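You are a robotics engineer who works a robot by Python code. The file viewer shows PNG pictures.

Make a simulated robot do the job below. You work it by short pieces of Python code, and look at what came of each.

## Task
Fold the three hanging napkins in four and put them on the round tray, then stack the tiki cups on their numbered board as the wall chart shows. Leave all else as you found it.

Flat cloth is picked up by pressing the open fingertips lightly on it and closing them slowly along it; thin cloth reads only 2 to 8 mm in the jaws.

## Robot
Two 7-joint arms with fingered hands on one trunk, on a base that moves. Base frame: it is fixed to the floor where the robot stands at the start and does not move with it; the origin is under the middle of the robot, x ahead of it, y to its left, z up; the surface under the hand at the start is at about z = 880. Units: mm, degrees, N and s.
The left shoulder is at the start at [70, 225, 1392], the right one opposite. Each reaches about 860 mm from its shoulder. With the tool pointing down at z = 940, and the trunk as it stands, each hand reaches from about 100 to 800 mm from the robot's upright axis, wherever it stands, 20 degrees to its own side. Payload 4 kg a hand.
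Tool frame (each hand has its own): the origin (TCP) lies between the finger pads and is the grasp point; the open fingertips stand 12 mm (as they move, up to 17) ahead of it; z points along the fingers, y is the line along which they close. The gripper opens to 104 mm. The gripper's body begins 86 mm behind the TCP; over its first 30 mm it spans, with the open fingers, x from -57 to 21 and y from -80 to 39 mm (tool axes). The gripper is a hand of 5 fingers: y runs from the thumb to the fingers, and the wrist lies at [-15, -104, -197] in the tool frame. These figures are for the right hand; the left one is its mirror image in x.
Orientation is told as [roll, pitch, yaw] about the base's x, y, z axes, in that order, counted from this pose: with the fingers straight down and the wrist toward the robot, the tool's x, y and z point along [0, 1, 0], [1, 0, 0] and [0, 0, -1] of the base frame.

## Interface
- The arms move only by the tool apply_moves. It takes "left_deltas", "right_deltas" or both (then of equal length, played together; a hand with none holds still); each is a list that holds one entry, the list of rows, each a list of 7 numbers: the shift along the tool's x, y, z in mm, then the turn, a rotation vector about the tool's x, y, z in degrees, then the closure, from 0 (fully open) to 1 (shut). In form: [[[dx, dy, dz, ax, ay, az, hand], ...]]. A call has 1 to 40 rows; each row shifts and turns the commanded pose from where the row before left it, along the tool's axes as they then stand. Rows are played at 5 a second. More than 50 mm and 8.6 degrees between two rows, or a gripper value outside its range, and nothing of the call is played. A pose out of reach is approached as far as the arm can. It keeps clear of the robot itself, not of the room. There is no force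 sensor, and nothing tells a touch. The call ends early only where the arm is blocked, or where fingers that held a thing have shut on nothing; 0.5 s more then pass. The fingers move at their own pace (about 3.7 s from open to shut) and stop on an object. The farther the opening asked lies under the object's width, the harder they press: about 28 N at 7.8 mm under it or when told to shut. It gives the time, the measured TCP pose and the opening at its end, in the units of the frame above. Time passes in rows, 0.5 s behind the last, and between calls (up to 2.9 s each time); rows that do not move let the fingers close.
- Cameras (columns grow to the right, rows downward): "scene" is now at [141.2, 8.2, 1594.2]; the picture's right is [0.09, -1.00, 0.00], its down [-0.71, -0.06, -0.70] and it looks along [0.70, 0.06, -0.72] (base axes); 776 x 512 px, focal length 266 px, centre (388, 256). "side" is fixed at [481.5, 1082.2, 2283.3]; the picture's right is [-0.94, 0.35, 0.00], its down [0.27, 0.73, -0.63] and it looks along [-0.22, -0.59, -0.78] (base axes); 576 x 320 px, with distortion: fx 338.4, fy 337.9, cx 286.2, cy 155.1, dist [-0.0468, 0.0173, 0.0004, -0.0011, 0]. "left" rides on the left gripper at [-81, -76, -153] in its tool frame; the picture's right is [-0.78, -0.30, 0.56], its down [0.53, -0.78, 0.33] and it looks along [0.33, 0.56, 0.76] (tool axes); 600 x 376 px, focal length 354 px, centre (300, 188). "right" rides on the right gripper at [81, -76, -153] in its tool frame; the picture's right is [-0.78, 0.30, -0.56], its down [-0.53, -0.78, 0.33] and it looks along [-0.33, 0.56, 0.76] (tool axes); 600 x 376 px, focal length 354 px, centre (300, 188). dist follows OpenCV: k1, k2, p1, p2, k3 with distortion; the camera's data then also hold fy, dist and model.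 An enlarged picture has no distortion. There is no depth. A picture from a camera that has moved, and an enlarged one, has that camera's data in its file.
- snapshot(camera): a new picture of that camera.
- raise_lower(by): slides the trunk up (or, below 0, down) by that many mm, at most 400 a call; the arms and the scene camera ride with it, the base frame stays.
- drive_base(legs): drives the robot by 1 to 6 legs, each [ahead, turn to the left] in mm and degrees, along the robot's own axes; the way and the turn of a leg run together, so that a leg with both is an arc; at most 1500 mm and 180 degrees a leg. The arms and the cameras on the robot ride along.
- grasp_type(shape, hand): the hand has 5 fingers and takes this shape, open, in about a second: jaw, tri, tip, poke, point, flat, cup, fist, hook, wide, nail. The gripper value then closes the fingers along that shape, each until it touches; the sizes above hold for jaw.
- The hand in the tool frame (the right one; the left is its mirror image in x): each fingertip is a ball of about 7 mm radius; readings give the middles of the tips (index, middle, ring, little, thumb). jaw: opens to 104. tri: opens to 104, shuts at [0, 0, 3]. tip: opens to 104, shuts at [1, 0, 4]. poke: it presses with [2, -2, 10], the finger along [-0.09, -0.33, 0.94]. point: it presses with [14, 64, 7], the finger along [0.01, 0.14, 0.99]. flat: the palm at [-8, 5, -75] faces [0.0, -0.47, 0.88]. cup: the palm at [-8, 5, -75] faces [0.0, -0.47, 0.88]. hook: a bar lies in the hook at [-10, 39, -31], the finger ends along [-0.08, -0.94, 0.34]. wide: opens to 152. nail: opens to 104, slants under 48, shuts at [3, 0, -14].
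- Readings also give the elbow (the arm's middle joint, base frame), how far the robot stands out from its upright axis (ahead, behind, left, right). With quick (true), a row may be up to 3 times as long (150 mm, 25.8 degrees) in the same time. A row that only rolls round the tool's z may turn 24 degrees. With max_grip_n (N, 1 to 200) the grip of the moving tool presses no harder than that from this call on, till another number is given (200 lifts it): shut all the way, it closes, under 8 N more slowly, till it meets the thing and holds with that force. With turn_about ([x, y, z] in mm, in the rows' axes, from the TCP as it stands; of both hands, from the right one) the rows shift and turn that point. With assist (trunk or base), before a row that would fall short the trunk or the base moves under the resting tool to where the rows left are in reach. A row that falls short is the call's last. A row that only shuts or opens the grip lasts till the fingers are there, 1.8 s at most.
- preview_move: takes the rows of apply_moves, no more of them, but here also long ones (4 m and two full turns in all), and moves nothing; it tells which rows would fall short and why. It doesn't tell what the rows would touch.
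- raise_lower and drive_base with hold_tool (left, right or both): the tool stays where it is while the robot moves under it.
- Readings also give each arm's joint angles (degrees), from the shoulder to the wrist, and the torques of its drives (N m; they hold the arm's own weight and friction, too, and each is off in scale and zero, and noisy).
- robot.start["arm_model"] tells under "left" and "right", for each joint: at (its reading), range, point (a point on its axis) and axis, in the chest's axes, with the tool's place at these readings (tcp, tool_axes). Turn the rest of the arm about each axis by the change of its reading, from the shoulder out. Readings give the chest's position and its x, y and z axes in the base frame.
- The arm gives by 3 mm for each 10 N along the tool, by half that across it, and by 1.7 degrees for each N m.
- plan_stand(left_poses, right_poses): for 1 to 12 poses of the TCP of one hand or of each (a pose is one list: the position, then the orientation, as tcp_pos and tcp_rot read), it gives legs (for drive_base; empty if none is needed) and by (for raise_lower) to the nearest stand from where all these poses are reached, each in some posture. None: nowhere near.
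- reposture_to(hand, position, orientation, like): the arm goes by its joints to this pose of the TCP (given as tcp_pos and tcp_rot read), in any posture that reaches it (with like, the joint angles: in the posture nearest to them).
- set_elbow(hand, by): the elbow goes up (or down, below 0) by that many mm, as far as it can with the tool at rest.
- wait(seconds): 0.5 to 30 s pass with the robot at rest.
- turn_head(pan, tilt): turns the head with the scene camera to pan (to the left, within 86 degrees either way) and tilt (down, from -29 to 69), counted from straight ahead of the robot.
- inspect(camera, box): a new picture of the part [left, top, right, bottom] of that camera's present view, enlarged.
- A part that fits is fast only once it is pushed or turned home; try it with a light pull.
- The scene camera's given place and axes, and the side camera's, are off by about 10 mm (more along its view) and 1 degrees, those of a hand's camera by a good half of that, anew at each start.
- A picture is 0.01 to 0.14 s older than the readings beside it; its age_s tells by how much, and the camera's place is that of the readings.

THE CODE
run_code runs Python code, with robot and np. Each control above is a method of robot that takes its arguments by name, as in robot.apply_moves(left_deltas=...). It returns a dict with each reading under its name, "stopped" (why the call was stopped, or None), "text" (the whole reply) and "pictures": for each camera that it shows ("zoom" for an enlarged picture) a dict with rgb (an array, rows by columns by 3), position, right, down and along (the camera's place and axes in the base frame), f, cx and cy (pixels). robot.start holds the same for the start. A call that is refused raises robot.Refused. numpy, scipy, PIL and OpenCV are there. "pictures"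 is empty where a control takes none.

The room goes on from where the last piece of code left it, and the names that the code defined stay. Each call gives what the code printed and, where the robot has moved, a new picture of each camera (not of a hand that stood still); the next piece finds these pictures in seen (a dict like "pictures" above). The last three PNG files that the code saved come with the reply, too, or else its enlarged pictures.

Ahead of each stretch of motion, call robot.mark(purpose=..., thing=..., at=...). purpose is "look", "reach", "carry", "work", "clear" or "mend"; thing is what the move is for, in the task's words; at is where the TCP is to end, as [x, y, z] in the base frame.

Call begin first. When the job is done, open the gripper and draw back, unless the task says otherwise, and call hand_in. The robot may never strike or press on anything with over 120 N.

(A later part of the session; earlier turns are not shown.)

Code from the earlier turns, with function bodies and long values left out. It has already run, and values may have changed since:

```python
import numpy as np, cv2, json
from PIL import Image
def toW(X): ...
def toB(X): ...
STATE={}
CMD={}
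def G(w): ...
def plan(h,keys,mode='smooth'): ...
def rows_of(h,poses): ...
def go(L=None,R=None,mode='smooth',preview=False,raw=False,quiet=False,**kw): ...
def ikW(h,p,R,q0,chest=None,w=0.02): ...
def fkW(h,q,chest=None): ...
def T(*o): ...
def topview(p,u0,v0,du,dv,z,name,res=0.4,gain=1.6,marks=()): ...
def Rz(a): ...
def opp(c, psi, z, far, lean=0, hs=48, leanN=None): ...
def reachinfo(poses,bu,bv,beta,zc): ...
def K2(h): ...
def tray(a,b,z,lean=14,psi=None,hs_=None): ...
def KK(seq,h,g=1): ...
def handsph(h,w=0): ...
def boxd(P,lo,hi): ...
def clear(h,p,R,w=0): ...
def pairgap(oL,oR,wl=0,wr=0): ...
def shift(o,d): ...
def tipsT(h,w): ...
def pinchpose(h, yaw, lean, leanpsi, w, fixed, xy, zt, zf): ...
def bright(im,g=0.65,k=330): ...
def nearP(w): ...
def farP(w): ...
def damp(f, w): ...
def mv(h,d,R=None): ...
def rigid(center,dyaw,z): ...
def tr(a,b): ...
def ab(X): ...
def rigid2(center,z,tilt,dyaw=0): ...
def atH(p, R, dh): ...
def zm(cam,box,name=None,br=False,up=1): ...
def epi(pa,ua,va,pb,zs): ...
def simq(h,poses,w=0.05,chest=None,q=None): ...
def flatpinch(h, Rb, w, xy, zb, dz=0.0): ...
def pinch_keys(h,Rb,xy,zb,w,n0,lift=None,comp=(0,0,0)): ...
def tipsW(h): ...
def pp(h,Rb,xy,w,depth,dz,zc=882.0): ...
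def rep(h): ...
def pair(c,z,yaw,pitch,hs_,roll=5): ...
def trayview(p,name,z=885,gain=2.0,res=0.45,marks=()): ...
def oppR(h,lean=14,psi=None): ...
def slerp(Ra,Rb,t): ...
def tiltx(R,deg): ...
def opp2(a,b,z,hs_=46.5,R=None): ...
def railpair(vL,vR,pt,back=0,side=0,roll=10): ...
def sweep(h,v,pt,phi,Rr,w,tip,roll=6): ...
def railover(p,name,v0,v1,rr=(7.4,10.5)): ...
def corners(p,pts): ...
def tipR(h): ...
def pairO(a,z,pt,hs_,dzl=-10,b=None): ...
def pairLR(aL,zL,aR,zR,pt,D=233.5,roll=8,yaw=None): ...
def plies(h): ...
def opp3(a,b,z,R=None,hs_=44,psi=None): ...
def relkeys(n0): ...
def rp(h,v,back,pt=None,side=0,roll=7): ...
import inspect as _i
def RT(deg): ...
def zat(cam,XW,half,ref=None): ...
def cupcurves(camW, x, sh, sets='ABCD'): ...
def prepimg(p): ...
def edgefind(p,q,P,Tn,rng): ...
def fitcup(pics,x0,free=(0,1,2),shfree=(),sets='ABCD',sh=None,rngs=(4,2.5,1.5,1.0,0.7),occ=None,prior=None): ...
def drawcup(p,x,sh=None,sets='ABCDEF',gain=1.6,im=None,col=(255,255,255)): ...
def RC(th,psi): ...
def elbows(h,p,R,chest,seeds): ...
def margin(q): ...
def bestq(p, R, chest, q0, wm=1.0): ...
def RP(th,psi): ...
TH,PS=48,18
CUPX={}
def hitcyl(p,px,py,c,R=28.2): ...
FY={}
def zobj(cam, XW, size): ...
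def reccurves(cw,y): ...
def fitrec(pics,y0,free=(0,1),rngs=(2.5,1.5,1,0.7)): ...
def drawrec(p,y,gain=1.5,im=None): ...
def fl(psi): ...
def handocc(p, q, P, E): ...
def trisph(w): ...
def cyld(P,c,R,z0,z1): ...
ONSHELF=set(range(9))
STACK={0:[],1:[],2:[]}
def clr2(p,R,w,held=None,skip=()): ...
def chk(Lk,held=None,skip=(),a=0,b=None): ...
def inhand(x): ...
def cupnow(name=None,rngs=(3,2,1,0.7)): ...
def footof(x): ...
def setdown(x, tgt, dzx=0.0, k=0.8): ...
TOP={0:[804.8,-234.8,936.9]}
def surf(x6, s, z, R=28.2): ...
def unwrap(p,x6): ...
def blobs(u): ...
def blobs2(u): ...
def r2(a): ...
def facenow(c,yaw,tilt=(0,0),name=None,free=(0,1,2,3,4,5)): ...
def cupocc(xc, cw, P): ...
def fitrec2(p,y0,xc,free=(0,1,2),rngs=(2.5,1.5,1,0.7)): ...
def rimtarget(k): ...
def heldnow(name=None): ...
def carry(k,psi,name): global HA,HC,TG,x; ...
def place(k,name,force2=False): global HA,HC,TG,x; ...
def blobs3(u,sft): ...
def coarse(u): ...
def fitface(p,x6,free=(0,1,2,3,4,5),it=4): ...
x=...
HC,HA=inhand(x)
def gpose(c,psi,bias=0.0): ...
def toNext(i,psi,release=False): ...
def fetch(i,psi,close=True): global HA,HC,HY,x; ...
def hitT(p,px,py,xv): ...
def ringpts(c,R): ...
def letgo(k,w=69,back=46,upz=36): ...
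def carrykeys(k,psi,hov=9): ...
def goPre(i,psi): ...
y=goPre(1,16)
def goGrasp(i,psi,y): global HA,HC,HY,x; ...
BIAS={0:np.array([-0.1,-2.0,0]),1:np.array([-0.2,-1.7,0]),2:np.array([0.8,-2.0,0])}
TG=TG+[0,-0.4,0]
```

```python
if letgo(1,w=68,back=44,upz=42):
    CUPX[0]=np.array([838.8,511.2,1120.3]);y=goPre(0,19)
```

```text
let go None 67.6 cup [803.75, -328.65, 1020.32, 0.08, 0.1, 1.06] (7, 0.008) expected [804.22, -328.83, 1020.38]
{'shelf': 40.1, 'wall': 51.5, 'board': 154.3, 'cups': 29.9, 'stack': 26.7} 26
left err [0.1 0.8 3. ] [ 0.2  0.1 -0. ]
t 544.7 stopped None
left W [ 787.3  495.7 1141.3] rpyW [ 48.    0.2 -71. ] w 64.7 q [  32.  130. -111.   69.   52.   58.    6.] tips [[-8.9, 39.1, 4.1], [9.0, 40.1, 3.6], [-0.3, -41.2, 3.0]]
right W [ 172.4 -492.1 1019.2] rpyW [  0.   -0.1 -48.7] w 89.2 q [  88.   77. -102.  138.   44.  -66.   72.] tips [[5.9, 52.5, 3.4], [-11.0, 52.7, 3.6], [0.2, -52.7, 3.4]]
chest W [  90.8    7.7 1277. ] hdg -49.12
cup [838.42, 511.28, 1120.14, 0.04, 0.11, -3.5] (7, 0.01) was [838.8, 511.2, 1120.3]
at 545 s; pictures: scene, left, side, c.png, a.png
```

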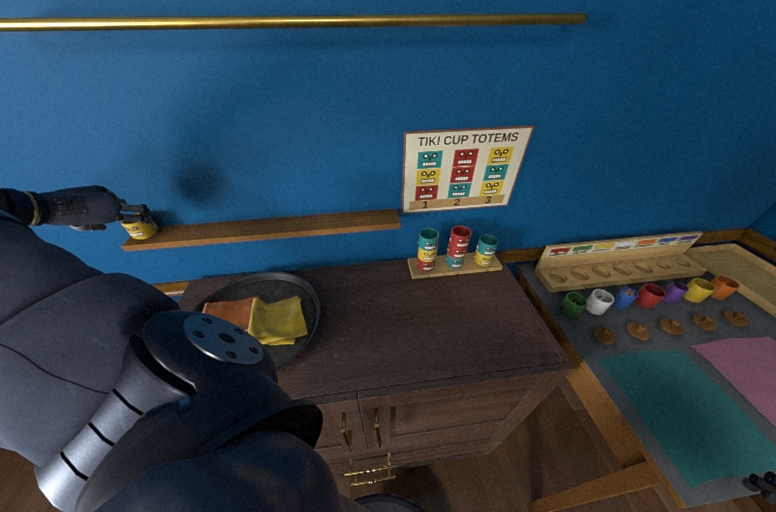

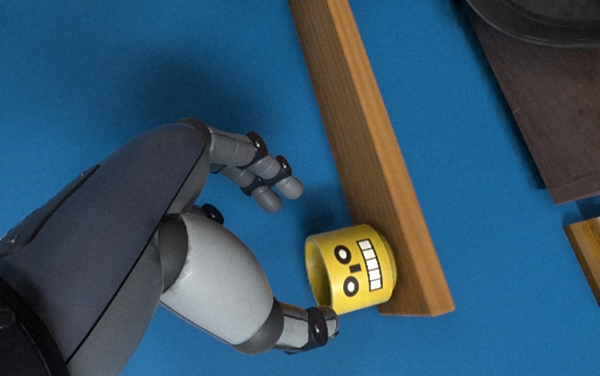

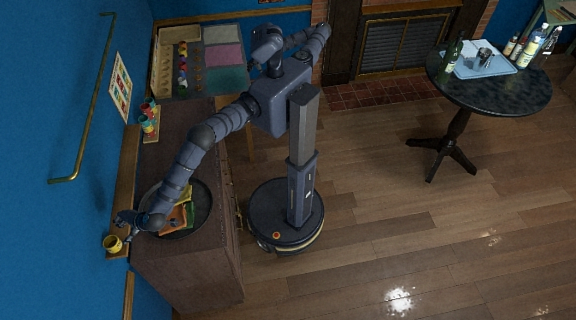

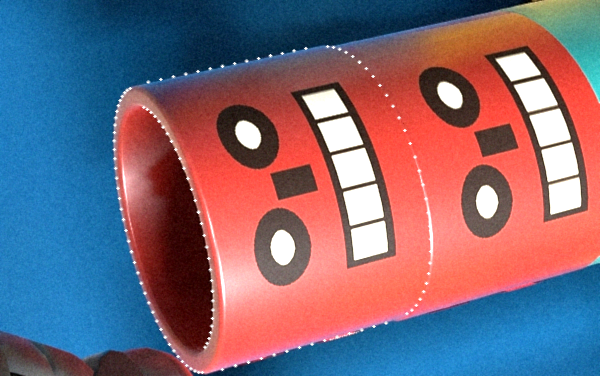

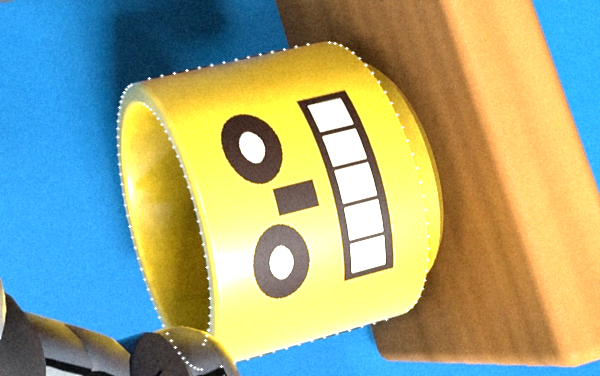

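```python
GB=np.array([-1.0,-0.3,-3.1])
goGrasp(0,19,y)
```

```text
stopped None w 49.1 q [  35.  118. -115.   53.   52.   60.   10.] err [0.7 0.4 3.4]
cup [838.68, 510.15, 1120.23, 0.34, 0.03, -3.53] (7, 0.009) in hand [13.71, 1.36, -8.14] tips [[-8.6, 31.8, 4.1], [9.1, 33.4, 3.7], [-1.4, -31.9, 2.9]]
at 548 s; pictures: scene, left, side, a.png
```

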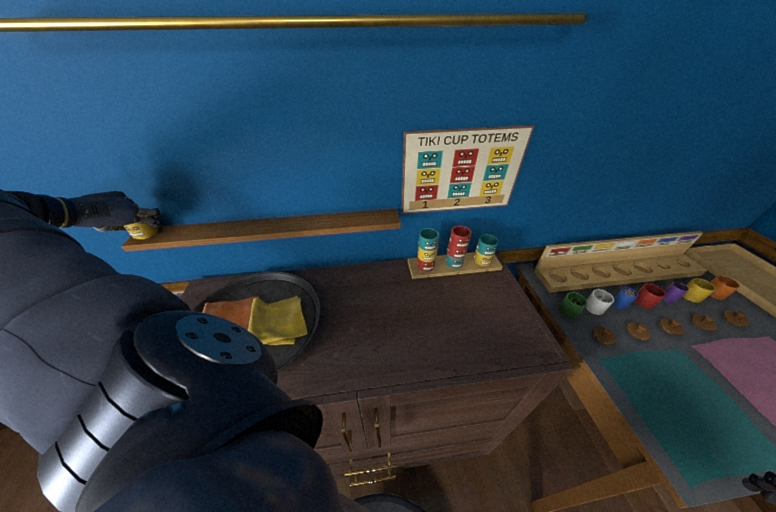

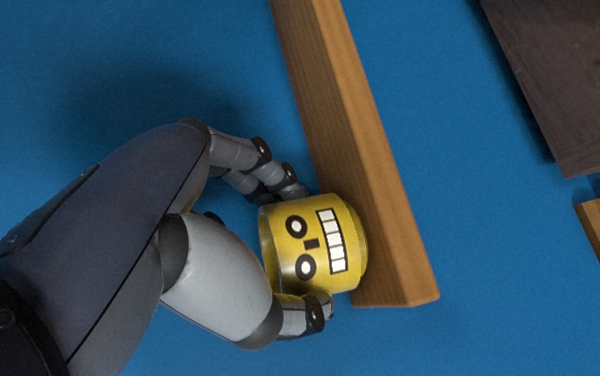

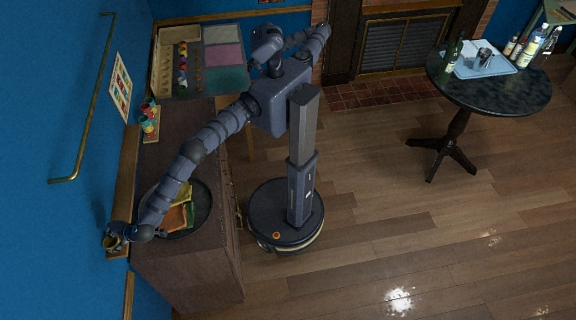

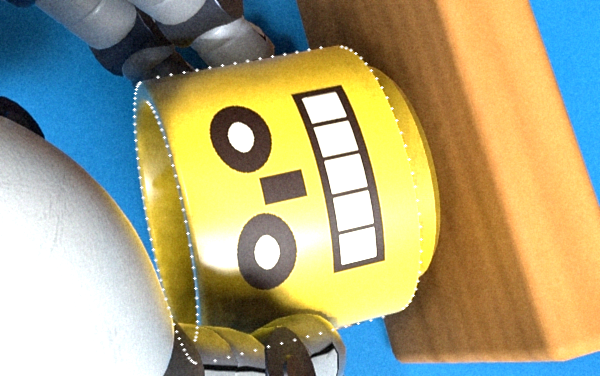

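```python
BIAS[2]=np.array([0.6,-1.6,0])
carry(2,22,'yellow')
```

```text
{'shelf': 11.3, 'wall': 11.8, 'board': 125.6, 'cups': 999.0, 'stack': 31.2} 33
stopped None w 48.9 q [ 73.  18. -77.  52.  18. -62.  13.] err [-0.2  0.9 -1.5]
cup [804.78, -424.15, 1036.48, 0.82, -1.05, -1.15] (7, 0.01) slip [-0.03, -0.24, -0.09]
lower cup [804.76, -423.63, 978.33, 0.05, 0.09, -0.89] (7, 0.008)
foot - target [0.94, 0.2, 8.17]
at 555 s; pictures: scene, left, side, a.png, b.png
```

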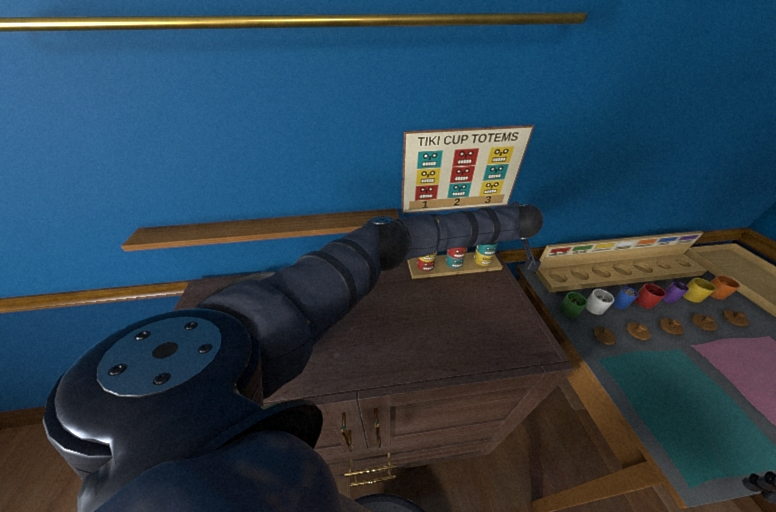

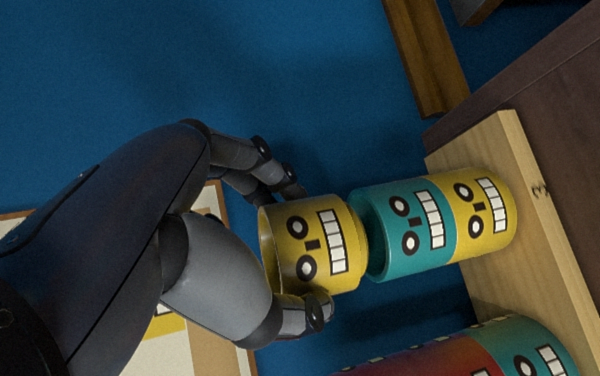

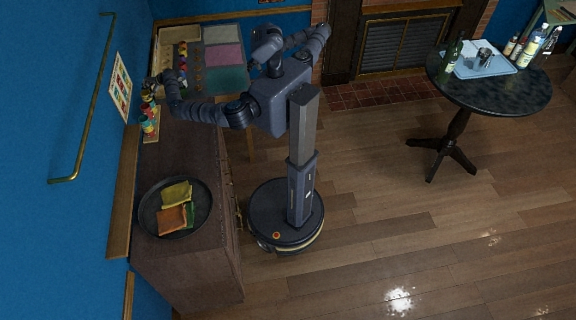

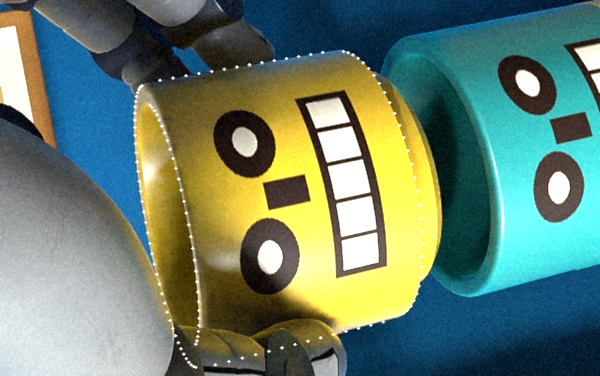

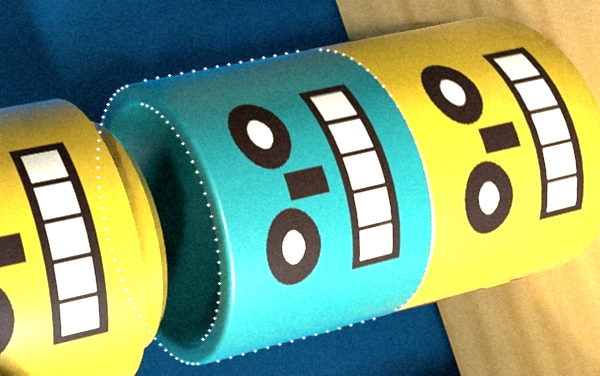

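```python
place(2,'yellow')
```

```text
at the lip: foot-target [0.14, 0.21, 2.78] (7, 0.008) err [-0.   1.2 -1.2]
stopped None err [-0.1  1.4 -1.1] w 48.9
cup [803.78, -424.06, 1021.34, 0.83, -1.04, -1.24] (7, 0.01) slip [0.2, 0.08, 0.14] foot-target [0.17, 0.23, -6.96]
seated True
at 556 s; pictures: scene, left, side, a.png
```

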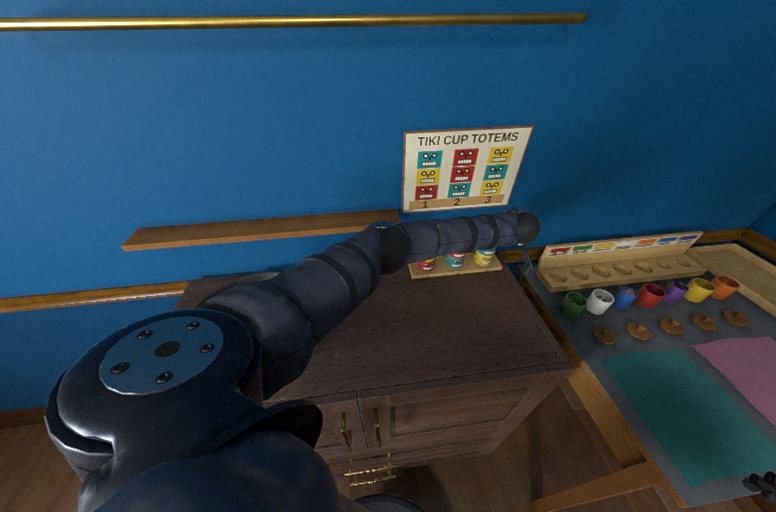

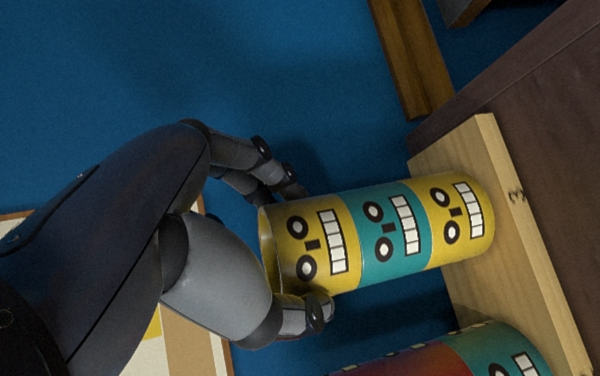

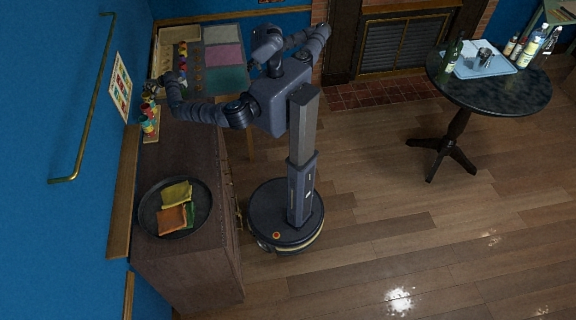

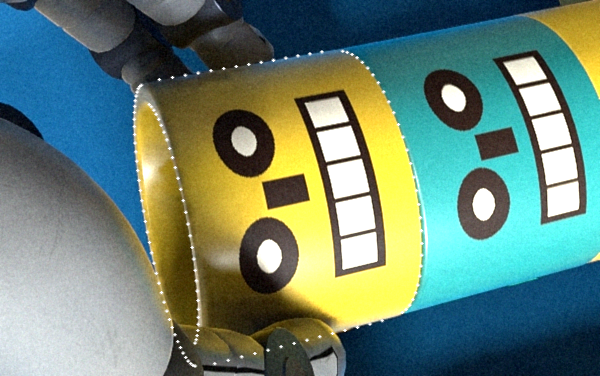

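```python
p0=CMD['left']['p'];R0_=CMD['left']['R'];f0=R0_[:,2]*[1,1,0];f0/=np.linalg.norm(f0)
a=p0-44*f0+[0,0,40];pe=np.array([680,-185,1100.]);Re=RP(TH,6)
Lk=[(2,p0,R0_,G(66)),(3,p0,R0_,G(69)),(6,a,R0_,G(69)),(10,(705,-385,1082),slerp(R0_,Re,0.35),G(88)),(17,pe,Re,0.0)]
pl=plan('left',Lk);rs=[clr2(p,R,104*(1-g)) for p,R,g in pl[3:]];print([round(r['stack']) for r in rs],min(r['shelf'] for r in rs))
pv=go(L=Lk,preview=True)
if 'every row' in pv['text']:
    robot.mark(purpose='clear',thing='stacked tiki cups',at=toB(pe).tolist())
    r=go(L=Lk)
    pS=zobj('scene',[820,-325,1080],420);Image.fromarray(bright(pS['rgb'])).save('a.png')
    pL=zobj('left',[804,-330,960],230);Image.fromarray(bright(pL['rgb'])).save('b.png')
    for k in STACK:
        for j in range(3):
            c=np.array([*TOP[k][:2],936.3+42*j]);y,q=facenow(c,0);print('stack',k+1,STACK[k][j],r2(y),q)
    pD=zobj('side',[655,259,890],330);Image.fromarray(bright(pD['rgb'])).resize((1152,640),Image.BICUBIC).save('c.png')
```

```text
[5, 13, 31, 42, 52, 62, 70, 78, 91, 92, 97, 107, 105, 106] 114.50074485745364
rows 17 {'left': (np.float64(36.2), np.float64(1.8))}
every row is in reach
left fingertips at the last pose, as now bent (base frame): [[635.0, -326.0, 1090.0], [647.0, -327.0, 1103.0], [608.0, -289.0, 1162.0], [613.0, -287.0, 1174.0], [644.0, -263.0, 1098.0]]
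left err [-0.3  0.9  0.1] [ 0.1  0.  -0.1]
t 561.1 stopped None
left W [ 679.7 -184.1 1100.1] rpyW [ 48.    0.1 -84.1] w 97.5 q [ 68.  70. -73. 131.  27. -75.  15.] tips [[-9.3, 57.9, 2.7], [9.0, 57.7, 4.3], [0.1, -59.2, 1.2]]
right W [ 172.5 -492.5 1019. ] rpyW [  0.   -0.1 -48.7] w 89.2 q [  88.   77. -102.  138.   44.  -66.   72.] tips [[5.9, 52.5, 3.4], [-11.0, 52.7, 3.6], [0.2, -52.7, 3.4]]
chest W [  90.8    7.2 1277.1] hdg -49.12
stack 1 red [805.12, -234.2, 936.05, 0.08, 0.02, 2.73] (7, 0.006)
stack 1 yellow [805.18, -234.2, 977.98, 0.06, 0.06, -1.45] (7, 0.007)
stack 1 teal [805.75, -232.84, 1020.06, 0.05, 0.07, -0.36] (7, 0.007)
stack 2 teal [805.58, -328.26, 935.96, 0.06, 0.03, -1.21] (7, 0.006)
stack 2 red [805.39, -328.2, 977.96, 0.07, 0.05, -0.77] (7, 0.008)
stack 2 red [804.56, -328.68, 1020.07, 0.06, 0.05, 1.01] (7, 0.009)
stack 3 yellow [805.84, -423.77, 935.73, 0.11, 0.13, -0.74] (7, 0.004)
stack 3 teal [805.61, -423.67, 977.92, -0.0, 0.02, -1.1] (7, 0.012)
stack 3 yellow [804.05, -423.46, 1020.12, 0.06, 0.05, -1.1] (7, 0.013)
at 567 s; pictures: scene, left, side, a.png, b.png, c.png
```

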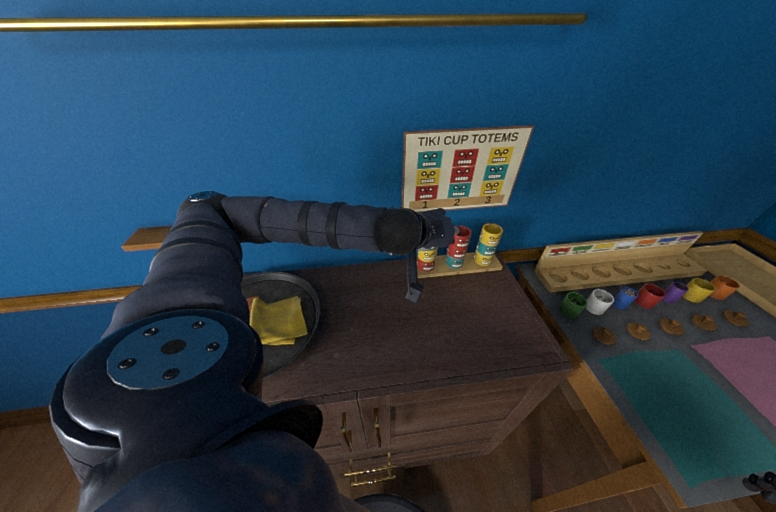

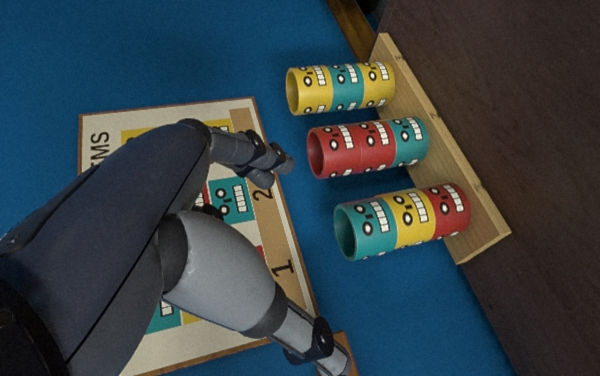

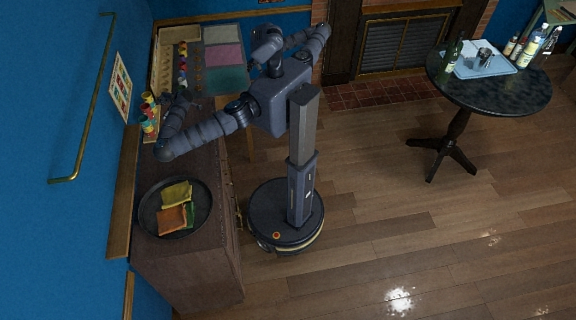

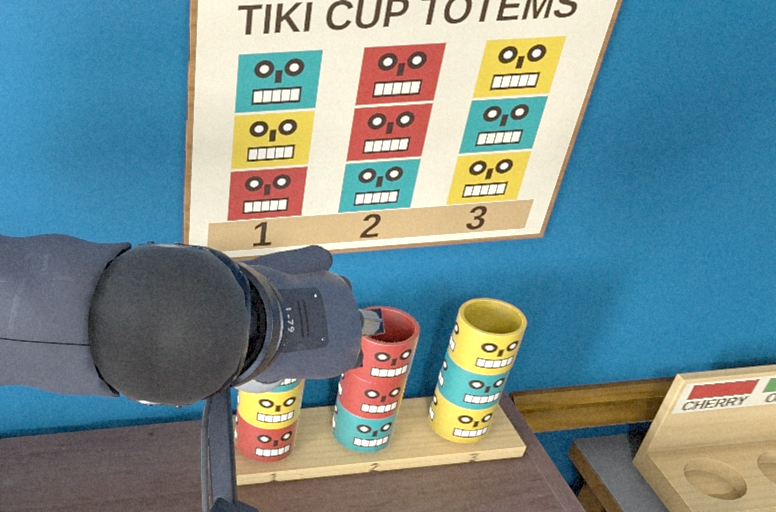

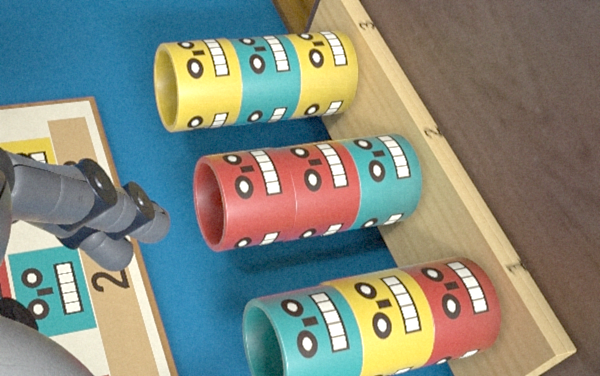

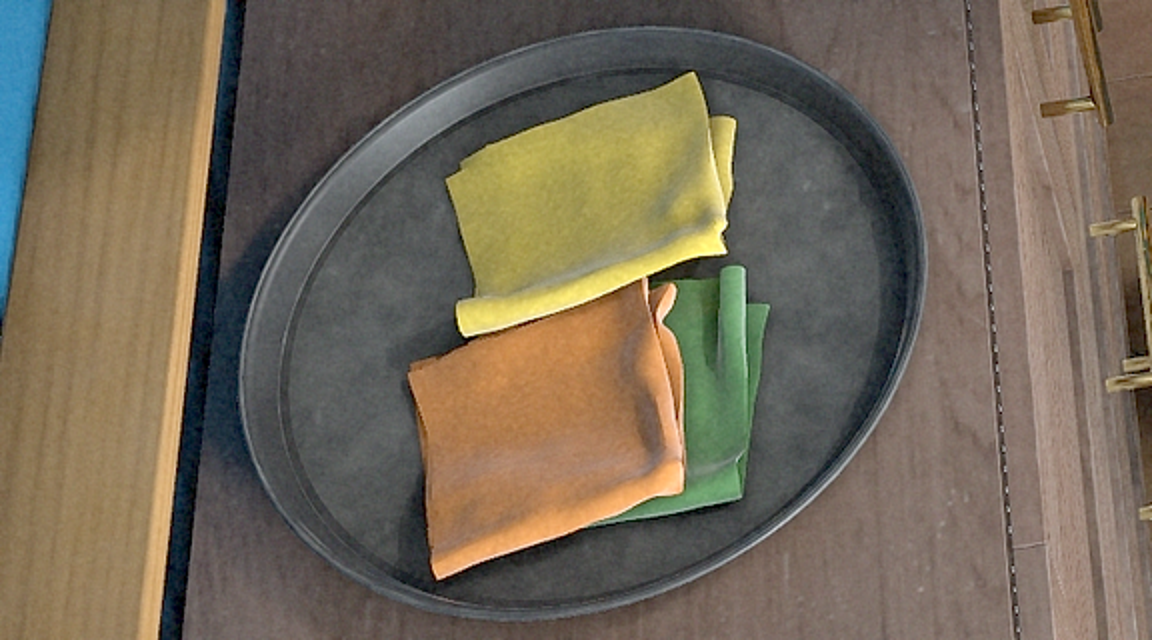

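Request:
hand_in()

```text
Handed in.
```

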